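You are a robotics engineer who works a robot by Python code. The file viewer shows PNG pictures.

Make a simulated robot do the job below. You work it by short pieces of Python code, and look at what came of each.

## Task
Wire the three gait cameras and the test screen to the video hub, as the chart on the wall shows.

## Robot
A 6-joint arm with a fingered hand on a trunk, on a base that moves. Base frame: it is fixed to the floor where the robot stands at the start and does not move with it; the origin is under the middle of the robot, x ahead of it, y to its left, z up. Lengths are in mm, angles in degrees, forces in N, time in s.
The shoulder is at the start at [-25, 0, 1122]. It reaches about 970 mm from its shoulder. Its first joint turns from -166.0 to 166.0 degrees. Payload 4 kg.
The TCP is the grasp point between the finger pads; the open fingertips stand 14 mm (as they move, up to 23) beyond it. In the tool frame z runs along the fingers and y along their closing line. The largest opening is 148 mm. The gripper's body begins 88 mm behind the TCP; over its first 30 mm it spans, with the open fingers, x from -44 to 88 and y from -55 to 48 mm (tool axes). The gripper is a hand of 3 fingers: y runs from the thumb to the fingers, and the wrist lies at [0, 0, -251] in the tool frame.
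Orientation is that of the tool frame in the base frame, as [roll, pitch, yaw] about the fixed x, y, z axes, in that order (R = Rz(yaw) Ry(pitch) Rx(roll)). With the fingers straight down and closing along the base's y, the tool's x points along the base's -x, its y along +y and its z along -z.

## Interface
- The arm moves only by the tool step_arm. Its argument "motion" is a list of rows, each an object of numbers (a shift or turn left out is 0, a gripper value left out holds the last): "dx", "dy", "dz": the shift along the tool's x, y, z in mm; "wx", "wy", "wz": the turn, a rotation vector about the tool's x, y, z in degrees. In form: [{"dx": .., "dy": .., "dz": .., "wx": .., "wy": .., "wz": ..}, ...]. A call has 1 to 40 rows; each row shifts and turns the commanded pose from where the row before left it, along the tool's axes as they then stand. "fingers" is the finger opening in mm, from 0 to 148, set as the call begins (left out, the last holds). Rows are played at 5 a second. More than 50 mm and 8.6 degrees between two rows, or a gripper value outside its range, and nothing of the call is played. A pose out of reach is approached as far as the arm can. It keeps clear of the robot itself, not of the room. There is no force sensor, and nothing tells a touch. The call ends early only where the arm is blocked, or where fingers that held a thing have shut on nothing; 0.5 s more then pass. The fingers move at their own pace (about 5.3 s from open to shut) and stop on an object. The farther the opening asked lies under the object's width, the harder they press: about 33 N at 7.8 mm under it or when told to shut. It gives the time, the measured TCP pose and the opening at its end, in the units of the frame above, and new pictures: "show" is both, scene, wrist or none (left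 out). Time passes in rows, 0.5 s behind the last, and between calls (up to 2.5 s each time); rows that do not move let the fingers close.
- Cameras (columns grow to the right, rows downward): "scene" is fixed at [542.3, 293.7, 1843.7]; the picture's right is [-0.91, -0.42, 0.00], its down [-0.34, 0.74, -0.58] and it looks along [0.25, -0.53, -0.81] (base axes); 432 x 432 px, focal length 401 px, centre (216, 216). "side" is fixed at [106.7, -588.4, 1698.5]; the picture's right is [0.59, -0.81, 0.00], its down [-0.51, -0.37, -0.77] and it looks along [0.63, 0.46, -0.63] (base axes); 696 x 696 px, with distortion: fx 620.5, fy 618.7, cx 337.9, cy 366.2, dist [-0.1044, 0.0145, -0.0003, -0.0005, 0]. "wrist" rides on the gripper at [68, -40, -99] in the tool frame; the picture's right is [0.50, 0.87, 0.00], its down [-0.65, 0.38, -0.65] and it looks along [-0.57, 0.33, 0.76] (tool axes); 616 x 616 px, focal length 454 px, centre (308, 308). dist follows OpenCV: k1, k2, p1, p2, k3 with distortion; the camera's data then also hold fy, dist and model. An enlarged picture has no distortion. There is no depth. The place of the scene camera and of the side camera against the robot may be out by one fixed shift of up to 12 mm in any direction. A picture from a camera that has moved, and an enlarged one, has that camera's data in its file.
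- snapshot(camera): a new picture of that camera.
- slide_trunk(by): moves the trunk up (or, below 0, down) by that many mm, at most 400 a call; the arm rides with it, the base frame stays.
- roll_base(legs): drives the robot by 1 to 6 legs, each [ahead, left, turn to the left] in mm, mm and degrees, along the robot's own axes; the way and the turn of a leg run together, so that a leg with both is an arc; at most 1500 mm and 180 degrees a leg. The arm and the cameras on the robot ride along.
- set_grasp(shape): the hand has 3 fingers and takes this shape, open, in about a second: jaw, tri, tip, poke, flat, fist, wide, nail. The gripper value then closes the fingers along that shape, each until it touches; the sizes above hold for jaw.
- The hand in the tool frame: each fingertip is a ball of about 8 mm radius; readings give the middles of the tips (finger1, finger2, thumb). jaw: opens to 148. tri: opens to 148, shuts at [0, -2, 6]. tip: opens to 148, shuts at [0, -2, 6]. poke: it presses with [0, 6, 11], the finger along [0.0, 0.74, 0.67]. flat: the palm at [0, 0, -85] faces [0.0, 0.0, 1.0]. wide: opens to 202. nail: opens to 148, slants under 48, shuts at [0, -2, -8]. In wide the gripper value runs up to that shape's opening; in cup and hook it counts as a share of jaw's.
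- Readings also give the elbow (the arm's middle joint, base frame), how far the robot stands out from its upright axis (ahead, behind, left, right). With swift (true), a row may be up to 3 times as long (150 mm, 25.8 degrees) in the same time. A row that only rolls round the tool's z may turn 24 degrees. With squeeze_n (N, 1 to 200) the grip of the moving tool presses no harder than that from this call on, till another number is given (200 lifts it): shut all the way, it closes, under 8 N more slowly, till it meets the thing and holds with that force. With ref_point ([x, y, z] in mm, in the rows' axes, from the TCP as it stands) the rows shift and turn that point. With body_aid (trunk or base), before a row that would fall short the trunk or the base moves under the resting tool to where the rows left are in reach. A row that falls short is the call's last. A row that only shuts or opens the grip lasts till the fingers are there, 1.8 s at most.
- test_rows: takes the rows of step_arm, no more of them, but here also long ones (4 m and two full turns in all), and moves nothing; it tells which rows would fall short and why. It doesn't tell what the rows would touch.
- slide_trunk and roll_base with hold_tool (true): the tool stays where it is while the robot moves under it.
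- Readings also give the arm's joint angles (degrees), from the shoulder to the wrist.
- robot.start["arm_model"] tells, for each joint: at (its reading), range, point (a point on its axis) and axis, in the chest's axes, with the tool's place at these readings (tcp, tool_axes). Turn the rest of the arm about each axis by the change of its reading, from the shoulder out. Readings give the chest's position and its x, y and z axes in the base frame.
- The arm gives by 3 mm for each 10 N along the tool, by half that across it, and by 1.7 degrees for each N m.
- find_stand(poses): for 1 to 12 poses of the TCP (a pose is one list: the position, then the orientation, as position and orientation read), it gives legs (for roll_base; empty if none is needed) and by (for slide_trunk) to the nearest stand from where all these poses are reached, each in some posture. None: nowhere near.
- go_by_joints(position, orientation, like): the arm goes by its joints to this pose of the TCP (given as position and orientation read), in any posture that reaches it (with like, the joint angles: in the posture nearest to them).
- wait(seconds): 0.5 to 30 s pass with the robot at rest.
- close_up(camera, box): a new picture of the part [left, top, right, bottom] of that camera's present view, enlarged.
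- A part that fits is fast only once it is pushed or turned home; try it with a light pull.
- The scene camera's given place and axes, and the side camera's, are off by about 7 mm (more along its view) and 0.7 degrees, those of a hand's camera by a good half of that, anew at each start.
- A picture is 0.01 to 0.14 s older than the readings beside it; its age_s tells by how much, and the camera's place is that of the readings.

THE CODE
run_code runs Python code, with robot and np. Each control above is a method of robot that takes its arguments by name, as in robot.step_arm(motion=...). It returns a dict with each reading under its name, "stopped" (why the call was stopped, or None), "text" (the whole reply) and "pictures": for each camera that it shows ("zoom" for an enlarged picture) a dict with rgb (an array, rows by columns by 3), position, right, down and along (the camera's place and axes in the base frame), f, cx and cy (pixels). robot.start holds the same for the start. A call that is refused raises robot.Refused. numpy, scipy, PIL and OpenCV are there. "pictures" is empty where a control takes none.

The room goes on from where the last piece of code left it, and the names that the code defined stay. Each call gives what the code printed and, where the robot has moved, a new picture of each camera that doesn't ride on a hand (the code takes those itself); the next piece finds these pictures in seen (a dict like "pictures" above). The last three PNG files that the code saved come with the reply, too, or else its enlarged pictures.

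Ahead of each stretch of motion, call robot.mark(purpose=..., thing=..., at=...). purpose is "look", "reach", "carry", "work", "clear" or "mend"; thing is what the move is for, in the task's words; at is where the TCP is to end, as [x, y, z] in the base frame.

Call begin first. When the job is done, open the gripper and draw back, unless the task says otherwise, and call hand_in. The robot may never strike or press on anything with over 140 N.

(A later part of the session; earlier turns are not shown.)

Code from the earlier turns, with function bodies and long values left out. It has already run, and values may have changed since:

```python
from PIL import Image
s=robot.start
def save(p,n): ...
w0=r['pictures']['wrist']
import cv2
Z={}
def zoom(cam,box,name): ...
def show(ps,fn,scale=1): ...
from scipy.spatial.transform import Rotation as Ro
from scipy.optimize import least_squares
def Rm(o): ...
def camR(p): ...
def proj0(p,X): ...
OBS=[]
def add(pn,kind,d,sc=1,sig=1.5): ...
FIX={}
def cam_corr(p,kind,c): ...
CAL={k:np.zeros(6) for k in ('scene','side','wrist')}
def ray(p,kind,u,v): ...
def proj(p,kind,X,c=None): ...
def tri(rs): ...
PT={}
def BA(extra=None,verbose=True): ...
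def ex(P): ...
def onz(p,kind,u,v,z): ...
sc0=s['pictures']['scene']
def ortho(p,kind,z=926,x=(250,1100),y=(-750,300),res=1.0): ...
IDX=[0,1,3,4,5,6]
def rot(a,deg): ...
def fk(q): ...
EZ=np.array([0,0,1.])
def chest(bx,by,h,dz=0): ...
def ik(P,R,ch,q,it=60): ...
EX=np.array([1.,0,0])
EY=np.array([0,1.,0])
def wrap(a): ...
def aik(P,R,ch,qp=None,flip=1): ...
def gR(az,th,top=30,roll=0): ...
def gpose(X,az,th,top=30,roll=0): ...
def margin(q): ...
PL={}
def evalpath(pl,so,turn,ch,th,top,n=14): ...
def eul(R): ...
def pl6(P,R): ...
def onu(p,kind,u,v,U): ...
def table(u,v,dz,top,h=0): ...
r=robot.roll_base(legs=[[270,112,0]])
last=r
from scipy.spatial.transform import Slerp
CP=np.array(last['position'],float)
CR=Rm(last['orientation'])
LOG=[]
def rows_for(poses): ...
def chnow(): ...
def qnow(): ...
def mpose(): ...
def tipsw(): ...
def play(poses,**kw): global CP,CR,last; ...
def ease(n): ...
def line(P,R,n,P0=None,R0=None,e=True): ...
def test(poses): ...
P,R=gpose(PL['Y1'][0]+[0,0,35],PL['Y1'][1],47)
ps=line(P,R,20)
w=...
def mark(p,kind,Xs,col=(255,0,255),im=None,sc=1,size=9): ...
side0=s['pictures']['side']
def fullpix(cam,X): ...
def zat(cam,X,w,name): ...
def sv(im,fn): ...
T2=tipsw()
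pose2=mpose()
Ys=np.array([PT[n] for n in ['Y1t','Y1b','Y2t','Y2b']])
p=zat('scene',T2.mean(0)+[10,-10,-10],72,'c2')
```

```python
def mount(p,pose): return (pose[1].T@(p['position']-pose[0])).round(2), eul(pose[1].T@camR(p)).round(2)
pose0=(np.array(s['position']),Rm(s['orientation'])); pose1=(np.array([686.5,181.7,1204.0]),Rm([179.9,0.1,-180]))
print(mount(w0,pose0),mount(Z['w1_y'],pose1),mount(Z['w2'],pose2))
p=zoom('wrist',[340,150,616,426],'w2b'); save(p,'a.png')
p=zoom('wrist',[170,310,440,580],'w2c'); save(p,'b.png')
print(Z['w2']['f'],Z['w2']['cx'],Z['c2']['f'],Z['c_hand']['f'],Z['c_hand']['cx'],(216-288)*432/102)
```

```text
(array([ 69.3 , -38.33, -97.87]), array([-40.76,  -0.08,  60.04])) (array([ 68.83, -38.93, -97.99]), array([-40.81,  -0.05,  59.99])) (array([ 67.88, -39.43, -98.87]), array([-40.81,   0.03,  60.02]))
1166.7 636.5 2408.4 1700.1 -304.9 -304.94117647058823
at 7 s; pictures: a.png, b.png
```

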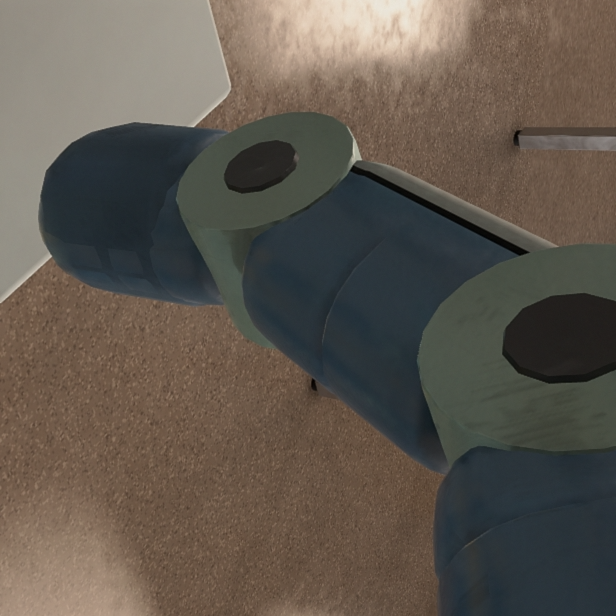

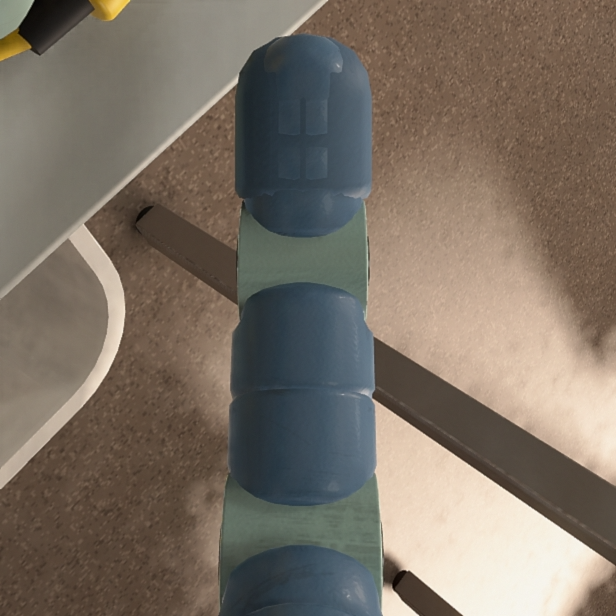

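```python
MP=np.array([68.4,-39.5,-98.8]); MR=Rm([-40.8,0,60])
def handpose(p): R=camR(p)@MR.T; return p['position']-R@MP,R
POSES={0:handpose(w0),1:handpose(Z['w1_y']),2:handpose(Z['w2'])}
PIDX={'w_cam':0,'w_yg':0,'w_hand':0,'w1_y':1,'w2':2,'w2b':2,'w2c':2}
FS={0:(82.6,6.2),2:(25.0,6.0)}
Z['c_hand2']=dict(Z['c_hand']); Z['c_hand2'].update(f=401.4*432/150,cx=(216-282)*432/150,cy=(216-282)*432/150)
def kindof(pn): return {'w':'wrist','s':'side','c':'scene'}[pn[0]]
name_of={id(v):k for k,v in Z.items()}
WO=[(name_of[id(o[0])],o[2],o[3],o[4],o[5]) for o in OBS if o[2] not in FIX]
def addw(pn,d,sc=1,sig=1.5):
    for n,(u,v) in d.items(): WO.append((pn,n,u/sc,v/sc,sig/sc))
addw('w1_y',dict(Y1b=(349,271)),1,4)
addw('w2',dict(Y2t=(356,57),Y2b=(68,320),Y1t=(542,309),Y1b=(317,559)),1,3)
HO=[]
def addh(pn,pose,d,sc=1,sig=1.5):
    for n,(u,v) in d.items(): HO.append((pn,pose,n[:2],n[2],u/sc,v/sc,sig/sc))
addh('s2',2,dict(f1P=(275,108),f1D=(234,239),thP=(576,277),thD=(448,334),f2P=(323,92),f2D=(268,213)),1,2)
addh('c2',2,dict(thP=(429,71),thD=(491,251),f1P=(421,413),f1D=(507,516),f2P=(79,538),f2D=(246,604)),2,2)
addh('w2',2,dict(f1D=(284,354)),1,3); addh('w2b',2,dict(thD=(260,165),thP=(568,335)),1,3)
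addh('s_hand',0,dict(f1P=(60,350),f1D=(54,461),thP=(471,379),thD=(536,495),f2P=(482,131),f2D=(524,203)),1,1.5)
addh('c_hand',0,dict(f2P=(284,412),f2D=(182,460)),2,2); addh('c_hand2',0,dict(f1P=(662,750),f1D=(654,810)),2,2)
addh('w2c',2,dict(f2C=(304,130)),1,2); addh('w_hand',0,dict(f2C=(304,250)),1,4)
# ends of the fingertips, seen side-on
addh('c2',2,dict(f2E=(410,578)),2,4); addh('s2',2,dict(thE=(349,402)),1,4); addh('w2b',2,dict(thE=(41,219)),1,8); addh('w2',2,dict(f1E=(478,313)),1,12)
FAZ=dict(f1=30,f2=150,th=-90)
def BA2(extra=None,verbose=True):
    names=sorted({o[1] for o in WO}); ks=['scene','side','wrist']; pk=sorted(POSES); fk_=sorted(FS)
    for n in names:
        if n not in PT: PT[n]=tri([ray(Z[o[0]],kindof(o[0]),o[2],o[3]) for o in WO if o[1]==n])[0]
    blocks=[(k,CAL[k]) for k in ks]+[('sh',np.zeros(3)),('w',np.array([11.,10.]))]+[(('p',k),np.zeros(6)) for k in pk]+[(('f',k),np.array([55,-35,(FS[k][0]*2+55)/3,-8.])) for k in fk_]+[(n,PT[n]) for n in names]
    sl={};i=0
    for k,b in blocks: sl[k]=slice(i,i+len(b)); i+=len(b)
    pics={o[0] for o in WO+HO}; CRc={pn:camR(Z[pn]) for pn in pics}
    def rv(v): return Ro.from_rotvec(np.radians(v)).as_matrix()
    def res(x):
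        po={k:(POSES[k][0]+x[sl['p',k]][:3],rv(x[sl['p',k]][3:])@POSES[k][1]) for k in pk}
        cr={k:rv(x[sl[k]][3:]) for k in ks}; cams={}
        for pn in pics:
            k=kindof(pn); c=x[sl[k]]
            if k=='wrist':
                P,R=po[PIDX[pn]]; cams[pn]=(P+R@(MP+MR@c[:3]),R@MR@cr[k])
            else: cams[pn]=(Z[pn]['position']+c[:3],CRc[pn]@cr[k])
        def pj(pn,X):
            q=(X-cams[pn][0])@cams[pn][1]; p=Z[pn]; return np.array([p['f']*q[0]/q[2]+p['cx'],p['f']*q[1]/q[2]+p['cy']])
        P={n:x[sl[n]] for n in names}
        r=[(pj(o[0],P[o[1]])-o[2:4])/o[4] for o in WO]
        for pn,k,f,t,u,v,sg in HO:
            Pp,R=po[k]; R=R@rot(EZ,FAZ[f]); g=x[sl['f',k]]; w=x[sl['w']]; sgn=np.sign((cams[pn][0]-Pp)@R[:,1])
            if t=='P': l=[g[0],sgn*w[0],g[1]]
            elif t=='D': l=[g[2],sgn*w[1],g[3]]
            else:
                d=np.array(FS[k])-g[2:]; e=np.array(FS[k])+(8*d/np.linalg.norm(d) if t=='E' else 0); l=[e[0],0,e[1]]
            e=(pj(pn,Pp+R@np.array(l))-[u,v])/sg
            if t=='C': e[1]=0
            r.append(e)
        sh=x[sl['sh']]
        for k in ('scene','side'): r+= [(x[sl[k]][:3]-sh)/5,x[sl[k]][3:]/0.45]
        r+=[sh/6,x[sl['wrist']][:3]/2.5,x[sl['wrist']][3:]/0.3]
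        for k in pk: r.append(x[sl['p',k]]/np.array([.5,.5,.5,.07,.07,.07]))
        if extra: r.append(np.atleast_1d(extra(P)))
        return np.concatenate(r)
    so=least_squares(res,np.concatenate([b for k,b in blocks]),loss='soft_l1',f_scale=2); x=so.x
    sd=np.sqrt(np.diag(np.linalg.inv(so.jac.T@so.jac)))
    for k in ks: CAL[k]=x[sl[k]]
    for n in names: PT[n]=x[sl[n]]
    print('cost',round(so.cost,1),len(so.fun)-len(x))
    for k,b in blocks:
        if verbose or k not in names: print(k,x[sl[k]].round(2),sd[sl[k]].round(2))
    for i,o in enumerate(WO+HO):
        e=so.fun[2*i:2*i+2]
        if np.abs(e).max()>2: print('big',o[:4],e.round(1))
BA2(ex)
```

```text
cost 1936.1 123
scene [ 0.83 12.45 12.49  0.02  0.13  0.77] [1.94 1.75 3.08 0.13 0.13 0.11]
side [ 3.09  3.38  1.21  0.48 -0.07  0.02] [1.77 2.99 3.35 0.12 0.11 0.12]
wrist [-0.   -2.11 -1.29  0.09  0.51 -0.07] [0.46 0.51 1.25 0.12 0.14 0.13]
sh [1.45 5.58 4.6 ] [3.25 3.74 4.21]
w [8.92 8.08] [0.2  0.24]
('p', 0) [-0.02 -0.43 -0.6  -0.07  0.05 -0.03] [0.48 0.49 0.61 0.07 0.07 0.07]
('p', 1) [ 0.93  0.28  0.17  0.02 -0.08  0.02] [0.7  0.48 0.51 0.07 0.08 0.07]
('p', 2) [-0.91  0.09  0.33  0.07  0.01 -0.01] [0.67 0.44 0.53 0.08 0.07 0.07]
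('f', 0) [ 66.85 -48.16  78.33 -15.96] [0.31 1.67 0.34 1.63]
('f', 2) [ 51.85 -40.64  37.89  -9.17] [0.37 0.73 0.49 0.69]
B1b [ 492.45 -280.27  930.86] [1.08 1.45 1.28]
B2b [ 457.92 -260.3   930.81] [1.07 1.41 1.29]
FRONT [ 877.41 -158.3   960.2 ] [1.35 1.1  1.06]
G1b [707.9  -66.19 926.91] [1.03 0.83 0.97]
G1t [711.78 -18.51 926.68] [1.02 0.78 0.97]
G2b [667.62 -63.21 926.75] [0.98 0.82 0.97]
G2t [671.83 -15.28 926.64] [0.96 0.76 0.97]
H1 [ 843.05 -249.36  960.  ] [1.32 1.31 1.12]
H2 [ 828.01 -288.74  960.  ] [1.32 1.42 1.12]
H3 [ 813.23 -328.2   960.03] [1.33 1.52 1.13]
H4 [ 798.21 -367.55  960.04] [1.35 1.64 1.13]
OUT [ 780.42 -414.63  960.03] [1.38 1.77 1.13]
R1b [ 572.18 -296.96  926.76] [1.1  1.48 1.01]
R1t [ 529.7  -318.13  926.92] [1.12 1.56 1.02]
R2b [ 589.89 -332.93  926.87] [1.15 1.58 1.02]
R2t [ 547.32 -354.01  926.81] [1.17 1.65 1.02]
REAR [907.6  -78.59 960.22] [1.38 0.95 1.06]
SCR [ 720.86 -571.2   960.69] [1.55 2.23 1.44]
SIDE [937.87   0.86 960.3 ] [1.45 0.83 1.06]
Y1b [726.56 102.02 926.  ] [0.88 0.65 0.91]
Y1t [678.77 111.   926.78] [0.85 0.67 0.86]
Y2b [719.03  60.61 925.94] [0.94 0.77 0.98]
Y2t [671.29  69.48 926.66] [0.91 0.72 0.93]
big ('w_yg', 'Y2t', 461.0, 311.0) [-3.4 -1. ]
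big ('w_yg', 'Y2b', 391.0, 389.0) [-3.2 -0.8]
big ('w_yg', 'Y1t', 563.0, 369.0) [-2.3 -0.1]
big ('w2', 'Y2t', 356.0, 57.0) [2.7 2.6]
big ('w2', 'Y2b', 68.0, 320.0) [4.7 0.8]
big ('w2', 'Y1b', 317.0, 559.0) [ 1.2 -2.5]
big ('s2', 2, 'f1', 'D') [ 2.8 -0.5]
big ('s2', 2, 'th', 'P') [-6.3 -2.8]
big ('s2', 2, 'th', 'D') [-1.1  8.7]
big ('c2', 2, 'th', 'P') [-1.8  8. ]
big ('c2', 2, 'th', 'D') [8.  2.9]
big ('c2', 2, 'f1', 'D') [-5.3 -0.8]
big ('c2', 2, 'f2', 'D') [ 4.9 -4. ]
big ('w2', 2, 'f1', 'D') [221.6  -8.8]
big ('w2b', 2, 'th', 'D') [-207.3    9.7]
big ('w2b', 2, 'th', 'P') [-399.5   -0.9]
big ('s2', 2, 'th', 'E') [-1.  -4.1]
big ('w2b', 2, 'th', 'E') [-31.9  -0.7]
big ('w2', 2, 'f1', 'E') [25.1  3. ]
at 7 s; pictures: none, as the robot has not moved
```

```python
HO=[(o[0],o[1],{'f1':'th','th':'f1'}[o[2]])+o[3:] if o[0] in('w2','w2b') else o for o in HO]
BA2(ex)
```

```text
cost 147.7 123
scene [-0.69 11.21 16.44 -0.06 -0.07  0.85] [1.83 1.63 2.8  0.12 0.12 0.1 ]
side [ 2.05  4.58  4.    0.47  0.05 -0.02] [1.69 2.79 3.19 0.12 0.11 0.11]
wrist [ 0.2  -1.78  6.06  0.1   0.19 -0.22] [0.42 0.45 0.8  0.11 0.12 0.12]
sh [0.5  5.76 6.88] [3.24 3.59 4.36]
w [9.06 7.94] [0.19 0.2 ]
('p', 0) [ 0.23 -0.37  0.09 -0.04 -0.03 -0.02] [0.49 0.47 0.48 0.07 0.07 0.06]
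('p', 1) [ 0. -0.  0. -0. -0.  0.] [0.45 0.45 0.5  0.07 0.07 0.07]
('p', 2) [-0.24  0.33 -0.13  0.04  0.02 -0.01] [0.46 0.45 0.49 0.07 0.07 0.07]
('f', 0) [ 66.84 -49.57  78.34 -17.15] [0.29 1.57 0.32 1.53]
('f', 2) [ 53.49 -42.55  39.54 -10.22] [0.31 0.66 0.34 0.63]
B1b [ 493.77 -280.04  931.25] [1.01 1.34 1.24]
B2b [ 459.14 -260.02  931.22] [1.01 1.31 1.24]
FRONT [ 879.97 -158.18  960.56] [1.11 1.05 1.  ]
G1b [710.   -65.32 927.52] [0.88 0.8  0.92]
G1t [713.74 -17.86 927.34] [0.85 0.75 0.91]
G2b [669.68 -62.26 927.41] [0.81 0.78 0.91]
G2t [673.73 -14.58 927.35] [0.8  0.73 0.91]
H1 [ 845.36 -249.4   960.62] [1.09 1.23 1.05]
H2 [ 830.27 -288.83  960.62] [1.11 1.32 1.05]
H3 [ 815.45 -328.35  960.65] [1.13 1.41 1.06]
H4 [ 800.4  -367.76  960.64] [1.15 1.51 1.06]
OUT [ 782.56 -414.92  960.62] [1.19 1.63 1.06]
R1b [ 573.7  -296.81  927.29] [1.   1.38 0.95]
R1t [ 531.1  -317.98  927.42] [1.03 1.44 0.96]
R2b [ 591.47 -332.86  927.37] [1.05 1.47 0.96]
R2t [ 548.79 -353.93  927.28] [1.07 1.52 0.96]
REAR [910.29 -78.34 960.58] [1.13 0.92 1.  ]
SCR [ 723.14 -571.95  960.69] [1.39 2.05 1.36]
SIDE [940.44   1.3  960.57] [1.18 0.8  1.  ]
Y1b [727.78 102.68 927.14] [0.68 0.6  0.83]
Y1t [680.93 111.49 927.08] [0.69 0.64 0.81]
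Y2b [720.31  62.24 927.01] [0.69 0.61 0.86]
Y2t [673.76  70.98 927.05] [0.68 0.62 0.82]
big ('s2', 2, 'th', 'P') [-2.3 -0.9]
big ('s2', 2, 'th', 'D') [ 2.1 12. ]
big ('c2', 2, 'th', 'P') [-0.4  3.1]
big ('c2', 2, 'th', 'D') [10.2 -0.9]
big ('c2', 2, 'f2', 'P') [-2.5  0.6]
big ('c2', 2, 'f2', 'D') [ 3.1 -2.4]
big ('w2', 2, 'th', 'D') [ -8.1 -15.8]
big ('w2b', 2, 'f1', 'D') [-4.7  5.1]
big ('w2c', 2, 'f2', 'C') [2.8 0. ]
big ('s2', 2, 'th', 'E') [-1.4 -2.7]
big ('w2b', 2, 'f1', 'E') [ 2.9 -1.8]
at 7 s; pictures: none, as the robot has not moved
```

```python
def BA2(extra=None,verbose=True):
    global FG,PC
    names=sorted({o[1] for o in WO}); ks=['scene','side','wrist']; pk=sorted(POSES); fk_=sorted(FS)
    for n in names:
        if n not in PT: PT[n]=tri([ray(Z[o[0]],kindof(o[0]),o[2],o[3]) for o in WO if o[1]==n])[0]
    blocks=[(k,CAL[k]) for k in ks]+[('sh',np.zeros(3)),('w',np.array([9.,8.,9,8]))]+[(('p',k),np.zeros(6)) for k in pk]+[(('f',k),np.array([55,-42,(FS[k][0]+55)/2,-10.]*2)) for k in fk_]+[(n,PT[n]) for n in names]
    sl={};i=0
    for k,b in blocks: sl[k]=slice(i,i+len(b)); i+=len(b)
    pics={o[0] for o in WO+HO}; CRc={pn:camR(Z[pn]) for pn in pics}; RF={f:rot(EZ,a) for f,a in FAZ.items()}
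    def rv(v): return Ro.from_rotvec(np.radians(v)).as_matrix()
    def res(x):
        po={k:(POSES[k][0]+x[sl['p',k]][:3],rv(x[sl['p',k]][3:])@POSES[k][1]) for k in pk}
        cr={k:rv(x[sl[k]][3:]) for k in ks}; cams={}
        for pn in pics:
            k=kindof(pn); c=x[sl[k]]
            if k=='wrist':
                P,R=po[PIDX[pn]]; cams[pn]=(P+R@(MP+MR@c[:3]),R@MR@cr[k])
            else: cams[pn]=(Z[pn]['position']+c[:3],CRc[pn]@cr[k])
        def pj(pn,X):
            q=(X-cams[pn][0])@cams[pn][1]; p=Z[pn]; return np.array([p['f']*q[0]/q[2]+p['cx'],p['f']*q[1]/q[2]+p['cy']])
        P={n:x[sl[n]] for n in names}
        r=[(pj(o[0],P[o[1]])-o[2:4])/o[4] for o in WO]
        for pn,k,f,t,u,v,sg in HO:
            Pp,R=po[k]; R=R@RF[f]; g=x[sl['f',k]]; w=x[sl['w']]; sgn=np.sign((cams[pn][0]-Pp)@R[:,1])
            g,w=(g[4:],w[2:]) if f=='th' else (g[:4],w[:2])
            if t=='P': l=[g[0],sgn*w[0],g[1]]
            elif t=='D': l=[g[2],sgn*w[1],g[3]]
            else:
                d=np.array(FS[k])-g[2:]; e=np.array(FS[k])+(8*d/np.linalg.norm(d) if t=='E' else 0); l=[e[0],0,e[1]]
            e=(pj(pn,Pp+R@np.array(l))-[u,v])/sg
            if t=='C': e[1]=0
            r.append(e)
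        sh=x[sl['sh']]
        for k in ('scene','side'): r+= [(x[sl[k]][:3]-sh)/5,x[sl[k]][3:]/0.45]
        r+=[sh/6,x[sl['wrist']][:3]/np.array([2.5,2.5,4]),x[sl['wrist']][3:]/0.3]
        for k in pk: r.append(x[sl['p',k]]/np.array([.5,.5,.5,.07,.07,.07]))
        if extra: r.append(np.atleast_1d(extra(P)))
        return np.concatenate(r)
    so=least_squares(res,np.concatenate([b for k,b in blocks]),loss='soft_l1',f_scale=2); x=so.x
    sd=np.sqrt(np.diag(np.linalg.inv(so.jac.T@so.jac)))
    for k in ks: CAL[k]=x[sl[k]]
    for n in names: PT[n]=x[sl[n]]
    FG={k:x[sl['f',k]] for k in fk_}; PC={k:x[sl['p',k]] for k in pk}
    print('cost',round(so.cost,1),len(so.fun)-len(x))
    for k,b in blocks:
        if verbose or k not in names: print(k,x[sl[k]].round(2),sd[sl[k]].round(2))
    for i,o in enumerate(WO+HO):
        e=so.fun[2*i:2*i+2]
        if np.abs(e).max()>2: print('big',o[:4],e.round(1))
BA2(ex)
Pp,R=POSES[2]
for f in FAZ:
    g=FG[2][4:] if f=='th' else FG[2][:4]
    print(f,[ (Pp+R@rot(EZ,FAZ[f])@np.array([a,0,b])).round(1) for a,b in (g[:2],g[2:],FS[2])])
```

```text
cost 25.6 113
scene [-1.38 10.7  17.22 -0.09 -0.11  0.94] [1.94 1.72 2.79 0.14 0.13 0.11]
side [1.27 5.39 3.99 0.49 0.11 0.03] [1.88 3.26 3.2  0.12 0.13 0.13]
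wrist [ 1.34 -1.74  7.74  0.1  -0.02 -0.24] [0.34 0.4  0.73 0.11 0.11 0.12]
sh [-0.04  5.96  7.04] [3.23 3.58 4.41]
w [9.1  8.36 9.14 8.02] [0.23 0.22 0.64 0.43]
('p', 0) [ 0.2  -0.09  0.16 -0.02 -0.03  0.  ] [0.49 0.43 0.49 0.07 0.07 0.06]
('p', 1) [-0.21 -0.08 -0.05 -0.01  0.02 -0.01] [0.46 0.45 0.5  0.07 0.07 0.07]
('p', 2) [ 0.01  0.13 -0.16 -0.    0.02 -0.  ] [0.45 0.43 0.49 0.07 0.07 0.07]
('f', 0) [ 66.81 -50.05  78.24 -17.92  66.66 -49.69  78.29 -17.37] [0.3  1.57 0.32 1.52 1.57 1.92 1.35 1.77]
('f', 2) [ 53.23 -42.43  41.21 -10.31  54.23 -42.88  35.15 -14.53] [0.28 0.61 0.26 0.58 0.46 0.69 0.29 0.64]
B1b [ 493.61 -279.44  931.24] [1.13 1.42 1.24]
B2b [ 459.   -259.37  931.21] [1.12 1.39 1.24]
FRONT [ 879.99 -158.09  960.77] [1.15 1.04 0.99]
G1b [710.12 -64.91 927.76] [0.91 0.78 0.9 ]
G1t [713.89 -17.5  927.59] [0.86 0.72 0.89]
G2b [669.81 -61.78 927.65] [0.83 0.76 0.89]
G2t [673.88 -14.16 927.6 ] [0.8  0.71 0.89]
H1 [ 845.3  -249.28  960.71] [1.17 1.22 1.07]
H2 [ 830.16 -288.68  960.71] [1.21 1.32 1.08]
H3 [ 815.29 -328.18  960.73] [1.25 1.42 1.08]
H4 [ 800.18 -367.57  960.72] [1.3  1.53 1.08]
OUT [ 782.28 -414.71  960.7 ] [1.36 1.66 1.08]
R1b [ 573.5  -296.3   927.46] [1.13 1.43 0.94]
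R1t [ 530.87 -317.41  927.57] [1.16 1.5  0.95]
R2b [ 591.23 -332.36  927.53] [1.19 1.52 0.95]
R2t [ 548.53 -353.38  927.43] [1.22 1.59 0.96]
REAR [910.44 -78.28 960.78] [1.13 0.9  0.99]
SCR [ 722.76 -571.7   960.51] [1.6  2.09 1.39]
SIDE [940.72   1.34 960.77] [1.17 0.78 0.99]
Y1b [727.77 103.04 927.6 ] [0.65 0.57 0.81]
Y1t [681.14 111.83 927.36] [0.66 0.61 0.78]
Y2b [720.21  62.89 927.52] [0.66 0.57 0.83]
Y2t [674.    71.57 927.36] [0.64 0.59 0.79]
big ('w2b', 2, 'f1', 'E') [ 2.2 -1.8]
big ('w2', 2, 'th', 'E') [-2.6  0.6]
f1 [array([ 701.7,  104.2, 1042.3]), array([ 686.7,  107.1, 1011.6]), array([685.9, 107.2, 988.6])]
f2 [array([763.9, 139.2, 984. ]), array([734.9, 134.2, 966.5]), array([715.1, 123.7, 961.2])]
th [array([747.1,  47.7, 984. ]), array([723.5,  69. , 971.6]), array([707. ,  81.1, 961.2])]
at 7 s; pictures: none, as the robot has not moved
```

```python
ZT=920.5
d=PT['SIDE']-PT['SCR']; AZ=float(np.degrees(np.arctan2(d[1],d[0]))-90); print(AZ)
nU=rot(EZ,AZ)@EX; nV=rot(EZ,AZ)@EY
def wsnap():
    global W,HP
    W=robot.snapshot(camera='wrist')['pictures']['wrist']; HP=handpose(W)
    print('cam-derived err',(HP[0]-CP).round(2),np.degrees(Ro.from_matrix(HP[1]@CR.T).as_rotvec()).round(2)); return W
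def sync():
    global CP,CR
    wsnap(); CP,CR=HP[0].copy(),HP[1].copy()
def tipsw(): return HP[0]+np.array(last['fingertips'])@HP[1].T
def plug_from(t,b):
    d=t-b; d[2]=0; d/=np.linalg.norm(d); return (t+b)/2, float(np.degrees(np.arctan2(d[1],d[0])))
def wire(C,a,kind='round',up=EZ):
    a=a/np.linalg.norm(a); l=np.cross(up,a); l/=np.linalg.norm(l); u=np.cross(a,l); t=np.linspace(0,2*np.pi,40)
    if kind=='round': return [C+a*x+r*(np.outer(np.cos(t),l)+np.outer(np.sin(t),u)) for x,r in [(-24,2.8),(-14,7),(14,7),(14,2.5),(21.5,2.5),(24,1)]]
def draw(p,kind,ws,im=None,col=(255,0,255),sc=1):
    if im is None:
        im=p['rgb'].copy()
        if sc!=1: im=cv2.resize(im,None,fx=sc,fy=sc,interpolation=cv2.INTER_CUBIC)
    for w in ws: cv2.polylines(im,[((proj(p,kind,w)*sc-0.5)*16).astype(np.int32)],False,col,1,cv2.LINE_AA,4)
    return im
sync()
C,az=plug_from(PT['Y1t'],PT['Y1b']); a=rot(EZ,az)@EX; print(C,az)
th=51; X=C-9*a; X[2]=ZT+8.3
P,R=gpose(X+[0,0,3.0],az,th)
ps=line(P,R,6)
if test(ps):
    play(ps,fingers=29); wsnap(); T=tipsw(); print(T.round(1), ((T-C)@np.array([a,np.cross(EZ,a),EZ]).T).round(1))
    p=zat('wrist',C,260,'w3'); sv(mark(p,'wrist',T,im=draw(p,'wrist',wire(C,a))),'a.png')
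    p=zat('side',C,80,'s3'); sv(mark(p,'side',T,im=draw(p,'side',wire(C,a))),'b.png')
    p=zat('scene',C,60,'c3'); sv(mark(p,'scene',T,sc=2,im=draw(p,'scene',wire(C,a),sc=2)),'c.png')
```

```text
-20.825245931987695
cam-derived err [-0.07  0.74 -1.59] [-0.01 -0.1   0.04]
[704.45562755 107.43712261 927.47997306] 169.32926511767857
every row is in reach
fingertips at the last pose, as now bent (base frame): [[692.0, 109.0, 958.0], [720.0, 126.0, 928.0], [711.0, 83.0, 929.0]]
t 8.2 stopped None pos [713.2 106.8 943.9] err [0.6 0.9 1.7] [-0.07 -0.16 -0.13] gap 28.7 
 tips [[18.6, 11.6, 6.0], [-19.1, 10.8, 5.9], [0.6, -21.9, 6.4]] q [   3.7   55.1   60.5    6.   107.3 -114.1] chest [216.5, 112.1, 1125.7]
cam-derived err [ 0.66 -0.53  1.09] [-0.07 -0.1  -0.06]
[[695.3 109.6 956.5]
 [719.2 123.5 930.9]
 [711.3  86.1 931.2]] [[  9.4  -0.4  29. ]
 [-11.5 -18.5   3.4]
 [-10.6  19.7   3.7]]
at 8 s; pictures: scene, side, a.png, b.png, c.png
```

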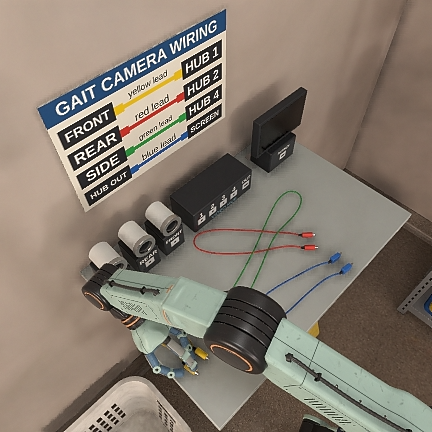

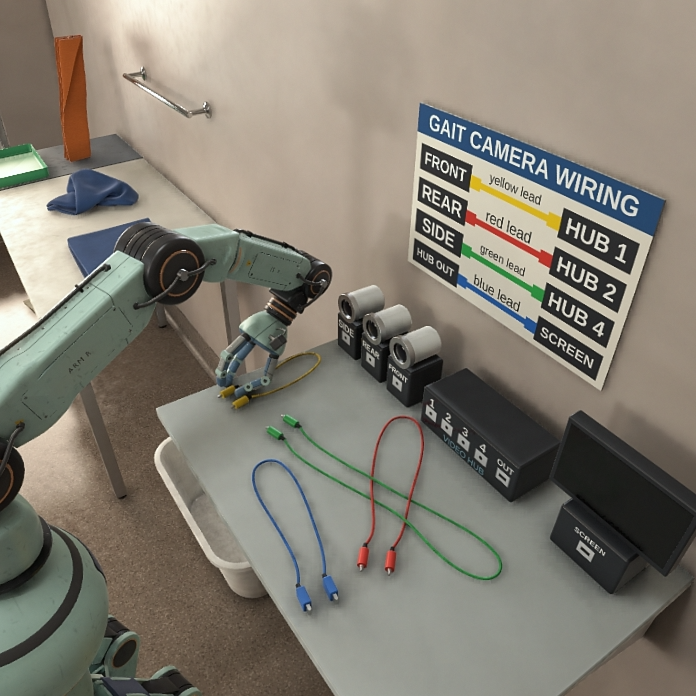

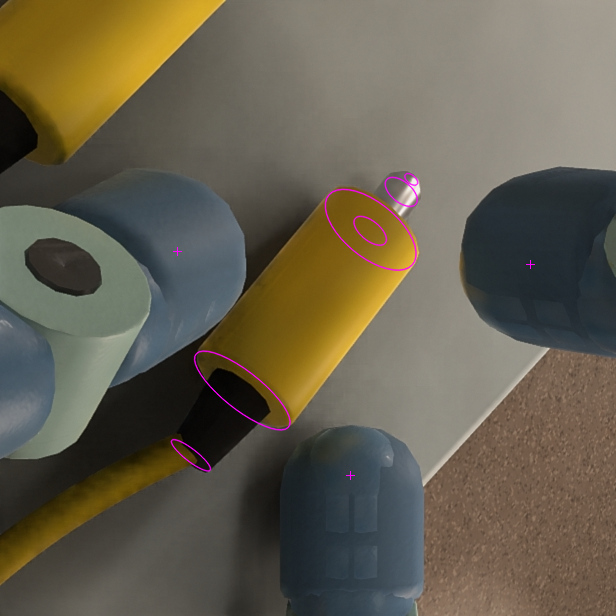

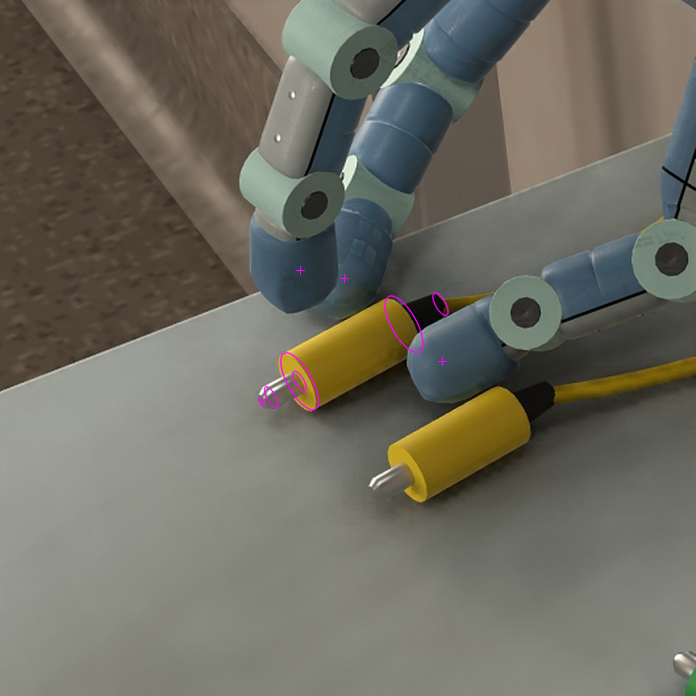

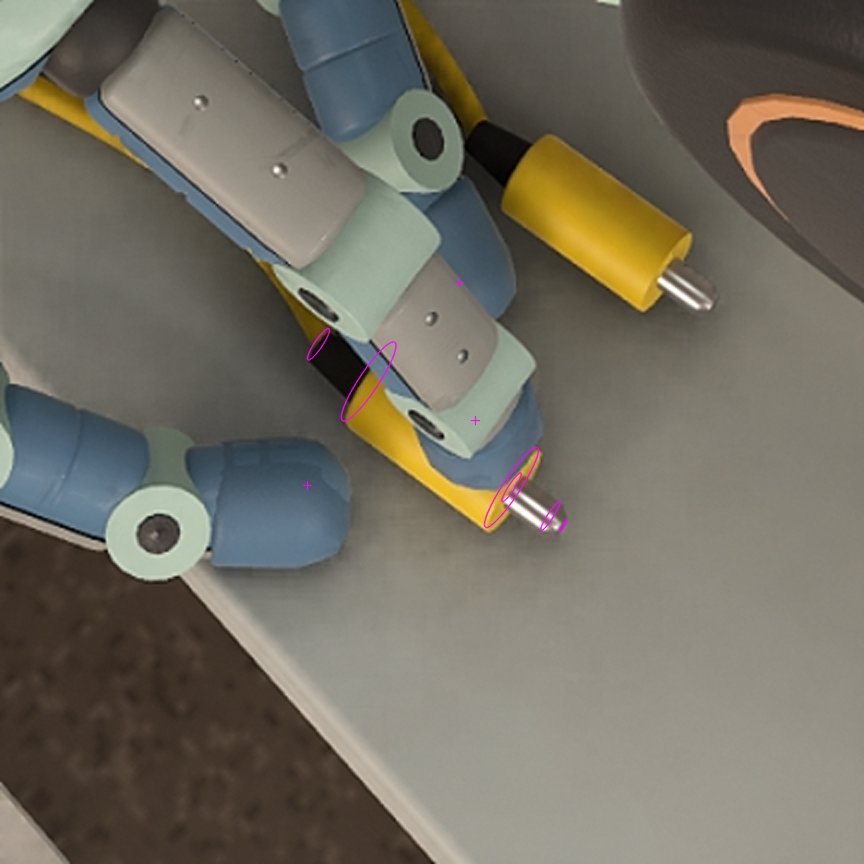

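```python
def views(C,a,ww=260):
    T=tipsw(); print('tips in plug frame',((T-C)@np.array([a,np.cross(EZ,a),EZ]).T).round(1).tolist())
    p=zat('wrist',C,ww,'wv'); sv(mark(p,'wrist',T,im=draw(p,'wrist',wire(C,a))),'a.png')
    p=zat('side',C,80,'sv'); sv(mark(p,'side',T,im=draw(p,'side',wire(C,a))),'b.png')
    p=zat('scene',C,60,'cv'); sv(mark(p,'scene',T,sc=2,im=draw(p,'scene',wire(C,a),sc=2)),'c.png')
ps=line(CP+[0,0,-3.5],CR,2,e=False); ps+=[ps[-1]]*3
play(ps,fingers=0); wsnap(); views(C,a)
```

```text
t 9.7 stopped None pos [713.8 105.8 939.1] err [ 1.2 -0.1  0.4] [-0.07 -0.16 -0.23] gap 10.7 
 tips [[4.6, 2.4, 6.6], [-13.8, 8.1, 5.9], [0.6, -15.0, 6.7]] q [   3.8   55.3   60.4    5.9  107.1 -114.1] chest [216.5, 112.1, 1125.7]
cam-derived err [-0.23  0.21  0.84] [-0.09 -0.14 -0.02]
tips in plug frame [[0.3, 0.1, 11.9], [-8.5, -14.1, 2.2], [-7.3, 13.1, 2.4]]
at 10 s; pictures: scene, side, a.png, b.png, c.png
```

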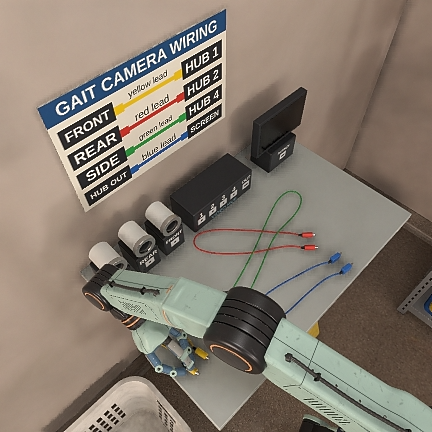

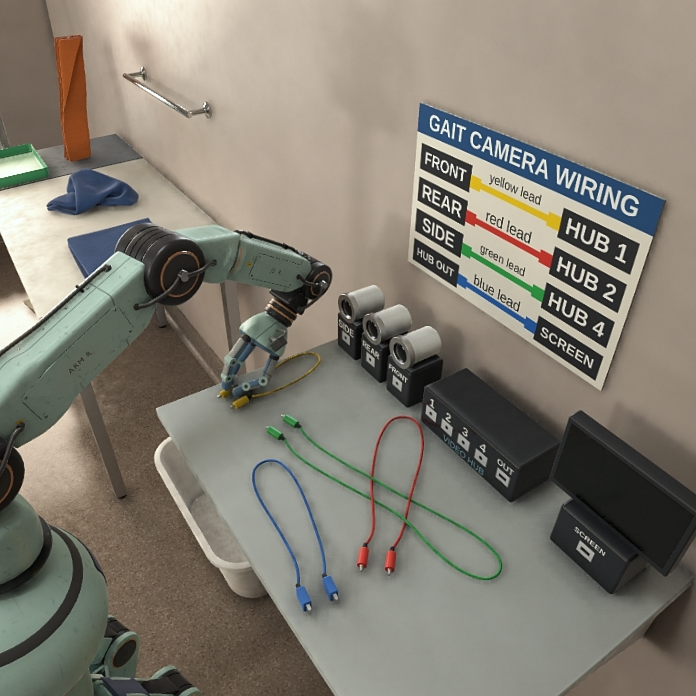

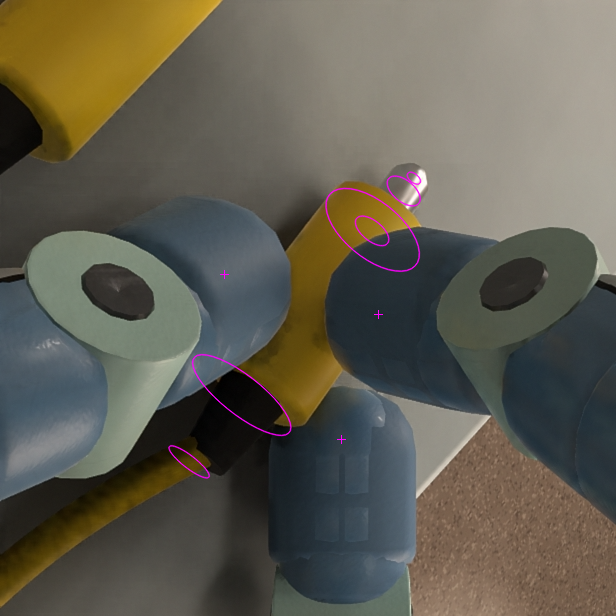

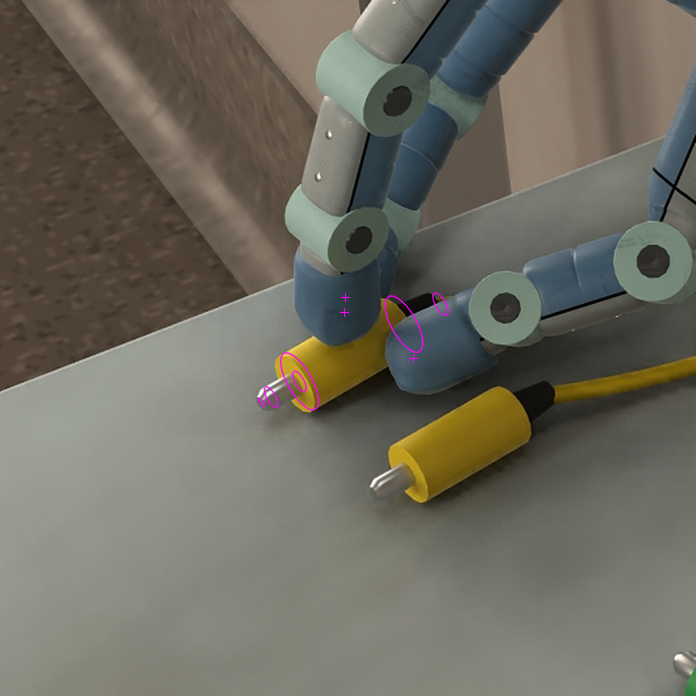

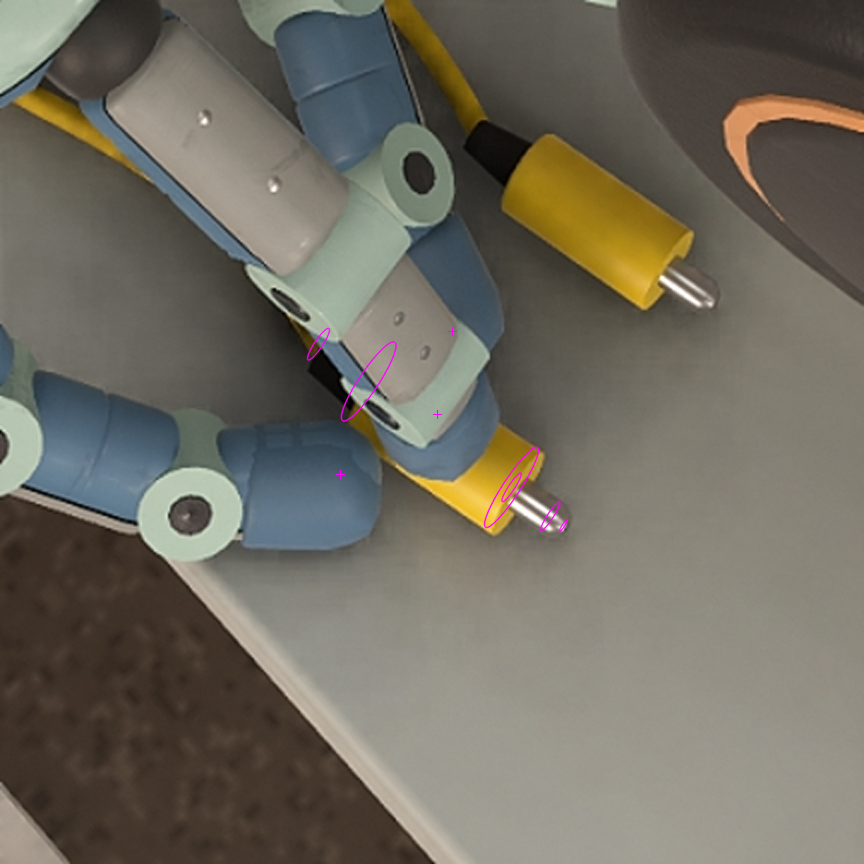

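```python
def tohand(C,a): return HP[1].T@(C-HP[0]),HP[1].T@a
def fromhand(h): return HP[0]+HP[1]@h[0],HP[1]@h[1]
IH=tohand(C,a)
robot.mark(purpose='carry',thing='yellow lead plug to HUB 1',at=[float(x) for x in gpose(PT['H1']-45*nU,AZ,51)[0]])
play(line(CP+[0,0,30],CR,4)); wsnap(); views(*fromhand(IH))
```

```text
t 10.6 stopped stopped in row 4: the held thing left the tool; the commanded pose is now the measured one pos [713.2 105.4 962.9] err [ 0.6 -0.5 -5.8] [-0.13 -0.2   0.03] gap 0.0 
 tips [[4.9, 2.5, 7.9], [-7.9, 5.2, 6.6], [0.7, -8.8, 6.6]] q [   3.8   53.2   60.7    6.   108.8 -113.9] chest [216.4, 112.1, 1125.7]
clock: 10.6
position: [713.2, 105.4, 962.9]
orientation: [148.6, -42.2, -148.3]
finger_gap: 0.0
shape: jaw
fingertips: [[4.9, 2.5, 7.9], [-7.9, 5.2, 6.6], [0.7, -8.8, 6.6]]
joint angles: [3.8, 53.2, 0.0, 60.7, 6.0, 108.8, -113.9]
elbow: [592.1, 92.8, 1269.7]
joints allow a turn about the tool's z of: [280.0, -50.0]
trunk travel left (down, up): [-272.0, 45.0]
robot x, y, heading: [273.4, 113.3, -0.1]
stands out: [692.0, 280.0, 363.0, 260.0]
chest position: [216.4, 112.1, 1125.7]
chest axes: [[0.9908, 0.0, -0.1356], [0.0, 1.0, 0.0], [0.1356, 0.0, 0.9908]]
stopped in row 4: the held thing left the tool; the commanded pose is now the measured one
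cam-derived err [ 0.58 -0.6  -6.2 ] [-0.12 -0.28 -0.08]
tips in plug frame [[1.5, 0.1, 11.3], [-5.6, -8.6, 4.6], [-5.3, 7.8, 5.0]]
at 11 s; pictures: scene, side, a.png, b.png, c.png
```

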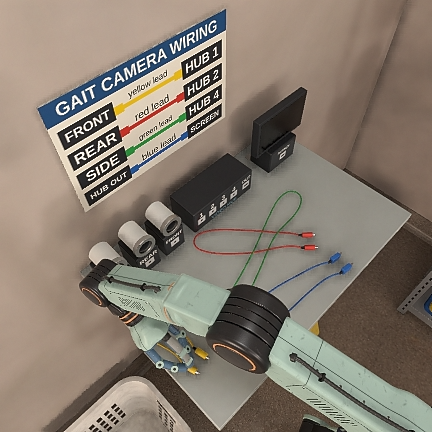

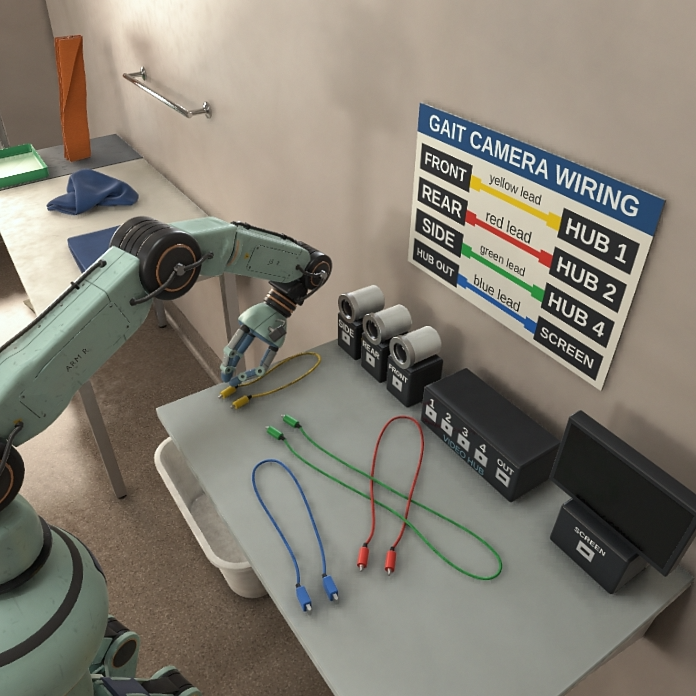

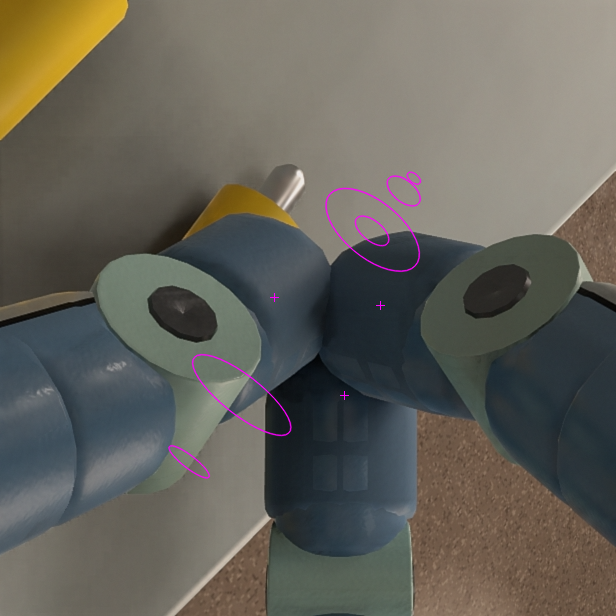

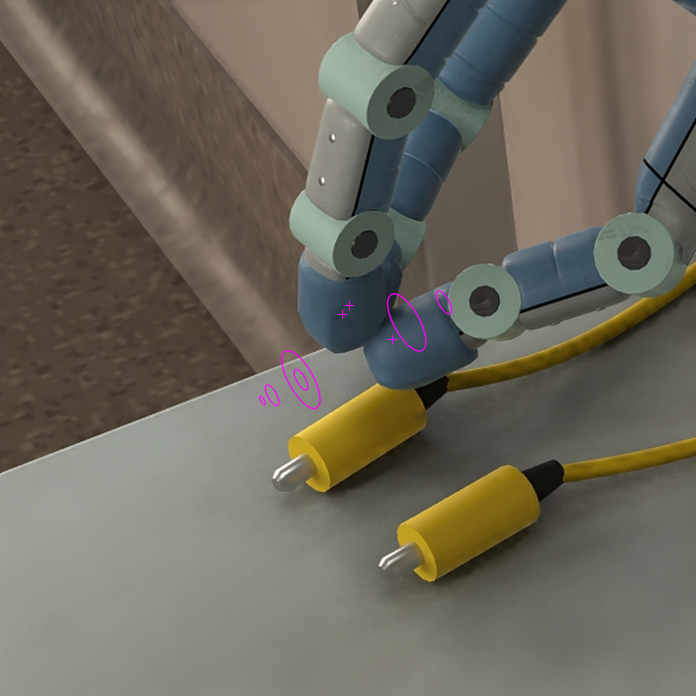

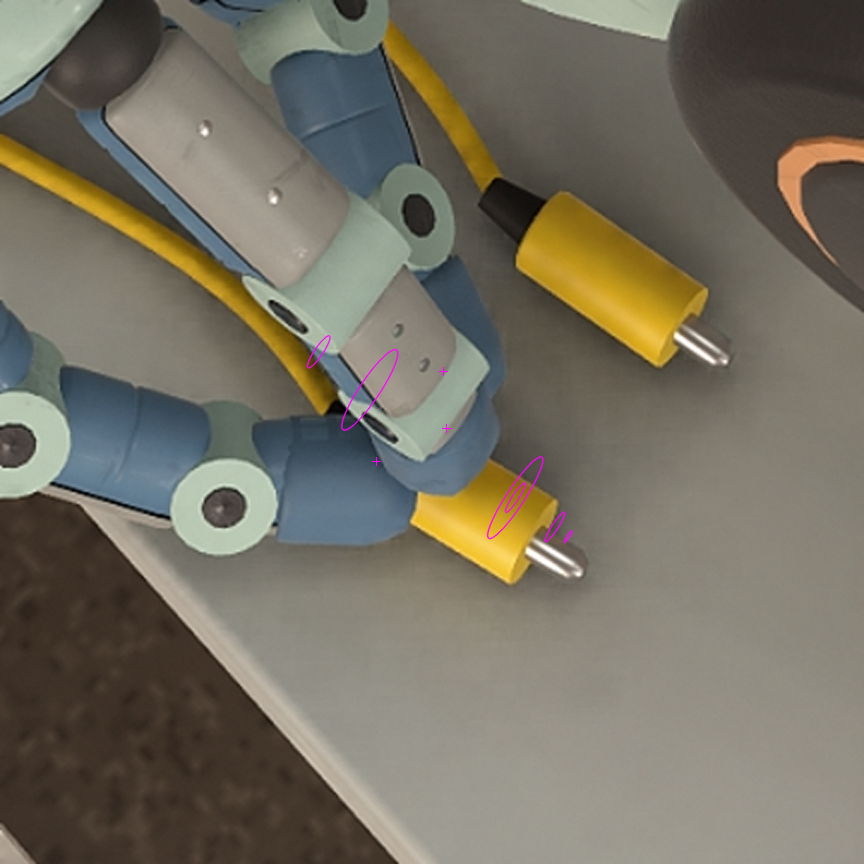

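```python
sync()
def cmask(rgb,col):
    h=cv2.cvtColor(cv2.GaussianBlur(rgb,(3,3),0),cv2.COLOR_RGB2HSV).astype(int); H,S,V=h[...,0],h[...,1],h[...,2]
    m={'Y':(H>=17)&(H<=32)&(S>135)&(V>40),'G':(H>=50)&(H<=80)&(S>105)&(V>25),'R':((H<=7)|(H>=172))&(S>115)&(V>40),'B':(H>=104)&(H<=118)&(S>135)&(V>40)}[col]
    return m.astype(np.uint8)
def body_pts(C,Rb,col):
    if col=='B':
        L=np.array([[x,y,z] for x in(-BL,BL) for y in(-BW,BW) for z in (-BH,BH)]); 
        L=np.vstack([L-np.sign(L)*np.array(e)*0.9 for e in ([0,1,1],[1,0,1],[1,1,0])])
    else:
        t=np.linspace(0,2*np.pi,32,endpoint=False); L=np.vstack([np.c_[np.full(32,x),7*np.cos(t),7*np.sin(t)] for x in(-14,14)])
    return C+L@Rb.T
def sdist(uv,pts):
    h=cv2.convexHull(uv.astype(np.float32),returnPoints=False)[:,0]; A=uv[h]; B=np.roll(A,-1,0); E=B-A; n=np.c_[E[:,1],-E[:,0]]; n/=np.linalg.norm(n,axis=1)[:,None]+1e-12
    if ((A.mean(0)-A)*n).sum(1).mean()>0: n=-n
    return (pts@n.T-(A*n).sum(1)).max(1)
def bodyR(az,el,ro=0): return rot(EZ,az)@rot(EY,-el)@rot(EX,ro)
def fitplug(pns,col,C,az,el=0,ro=0,table=False,zc=None):
    data=[]
    for pn in pns:
        p=Z[pn]; k=kindof(pn); o,Rc=cam_corr(p,k,CAL[k]); ppm=p['f']/((C-o)@Rc[:,2]); m=cmask(p['rgb'],col)
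        ks=int(ppm*5.5)|1; op=cv2.morphologyEx(m,cv2.MORPH_OPEN,cv2.getStructuringElement(cv2.MORPH_ELLIPSE,(ks,ks)))
        n,lab,st,ce=cv2.connectedComponentsWithStats(op)
        if n<2: continue
        dd=np.linalg.norm(ce[1:]-proj(p,k,C)[0],axis=1)/ppm; i=1+dd.argmin()
        if dd.min()>22: continue
        reg=cv2.dilate((lab==i).astype(np.uint8),cv2.getStructuringElement(cv2.MORPH_ELLIPSE,(int(ppm*3)|1,)*2))&m
        cs,_=cv2.findContours(reg,cv2.RETR_EXTERNAL,cv2.CHAIN_APPROX_NONE); c=max(cs,key=len)[:,0]+0.5
        data.append((p,k,ppm,c[::max(1,int(ppm/1.5))]))
    x0=np.r_[C,az,el,ro]
    def res(x,s_in):
        B=body_pts(x[:3],bodyR(*x[3:]),col); r=[]
        for p,k,ppm,c in data:
            d=(sdist(proj(p,k,B),c)+0.5)/ppm; sc=np.where(d>0,3*s_in,s_in); r.append(d/np.sqrt(1+(d/sc)**2)/0.3)
        r.append((x-x0)/np.array([10,10,10,15,15,15]))
        if table: r.append([(x[2]-(ZT+7 if zc is None else zc))/0.03,x[4]/0.1])
        return np.concatenate(r)
    x=x0
    for s_in in (2,0.7,0.3): so=least_squares(res,x,args=(s_in,),diff_step=None); x=so.x
    B=body_pts(x[:3],bodyR(*x[3:]),col)
    print('fit',x.round(2),'inliers',[(k,int((np.abs((sdist(proj(p,k,B),c)+0.5)/ppm)<0.35).sum()),len(c)) for p,k,ppm,c in data])
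    return x
def look(col,C,az,el=0,ro=0,table=False,use=('wv','sv','cv'),ww=260,extra=None,zc=None,at=None):
    at=C if at is None else at
    zat('wrist',at,ww,'wv'); zat('side',at,80,'sv'); zat('scene',at,60,'cv')
    x=fitplug(use,col,np.array(C,float),az,el,ro,table,zc); C=x[:3]; Rb=bodyR(*x[3:]); T=tipsw()
    print('tips in plug frame',((T-C)@Rb).round(1).tolist())
    ws=wireB(C,Rb) if col=='B' else wire(C,Rb[:,0]); M=T if extra is None else np.vstack([T,extra])
    for pn,fn,sc in (('wv','a.png',1),('sv','b.png',1),('cv','c.png',1.5)):
        k=kindof(pn); sv(mark(Z[pn],k,M,col=(0,255,255),sc=sc,im=draw(Z[pn],k,ws,sc=sc)),fn)
    return x
x=look('Y',C,az,table=True,use=('sv','cv'))
x_=fitplug(('w3','s3','c3'),'Y',C,az)
```

```text
cam-derived err [ 0.58 -0.6  -6.2 ] [-0.12 -0.28 -0.08]
fit [703.7  107.56 927.43 173.48  -0.04  10.98] inliers [('side', 78, 112), ('scene', 42, 90)]
tips in plug frame [[-0.1, 7.3, 33.5], [-7.9, -2.0, 28.5], [-6.4, 14.1, 25.7]]
fit [703.92 107.67 927.29 170.25   0.55  12.  ] inliers [('wrist', 84, 115), ('side', 89, 114), ('scene', 27, 55)]
at 11 s; pictures: a.png, b.png, c.png
```

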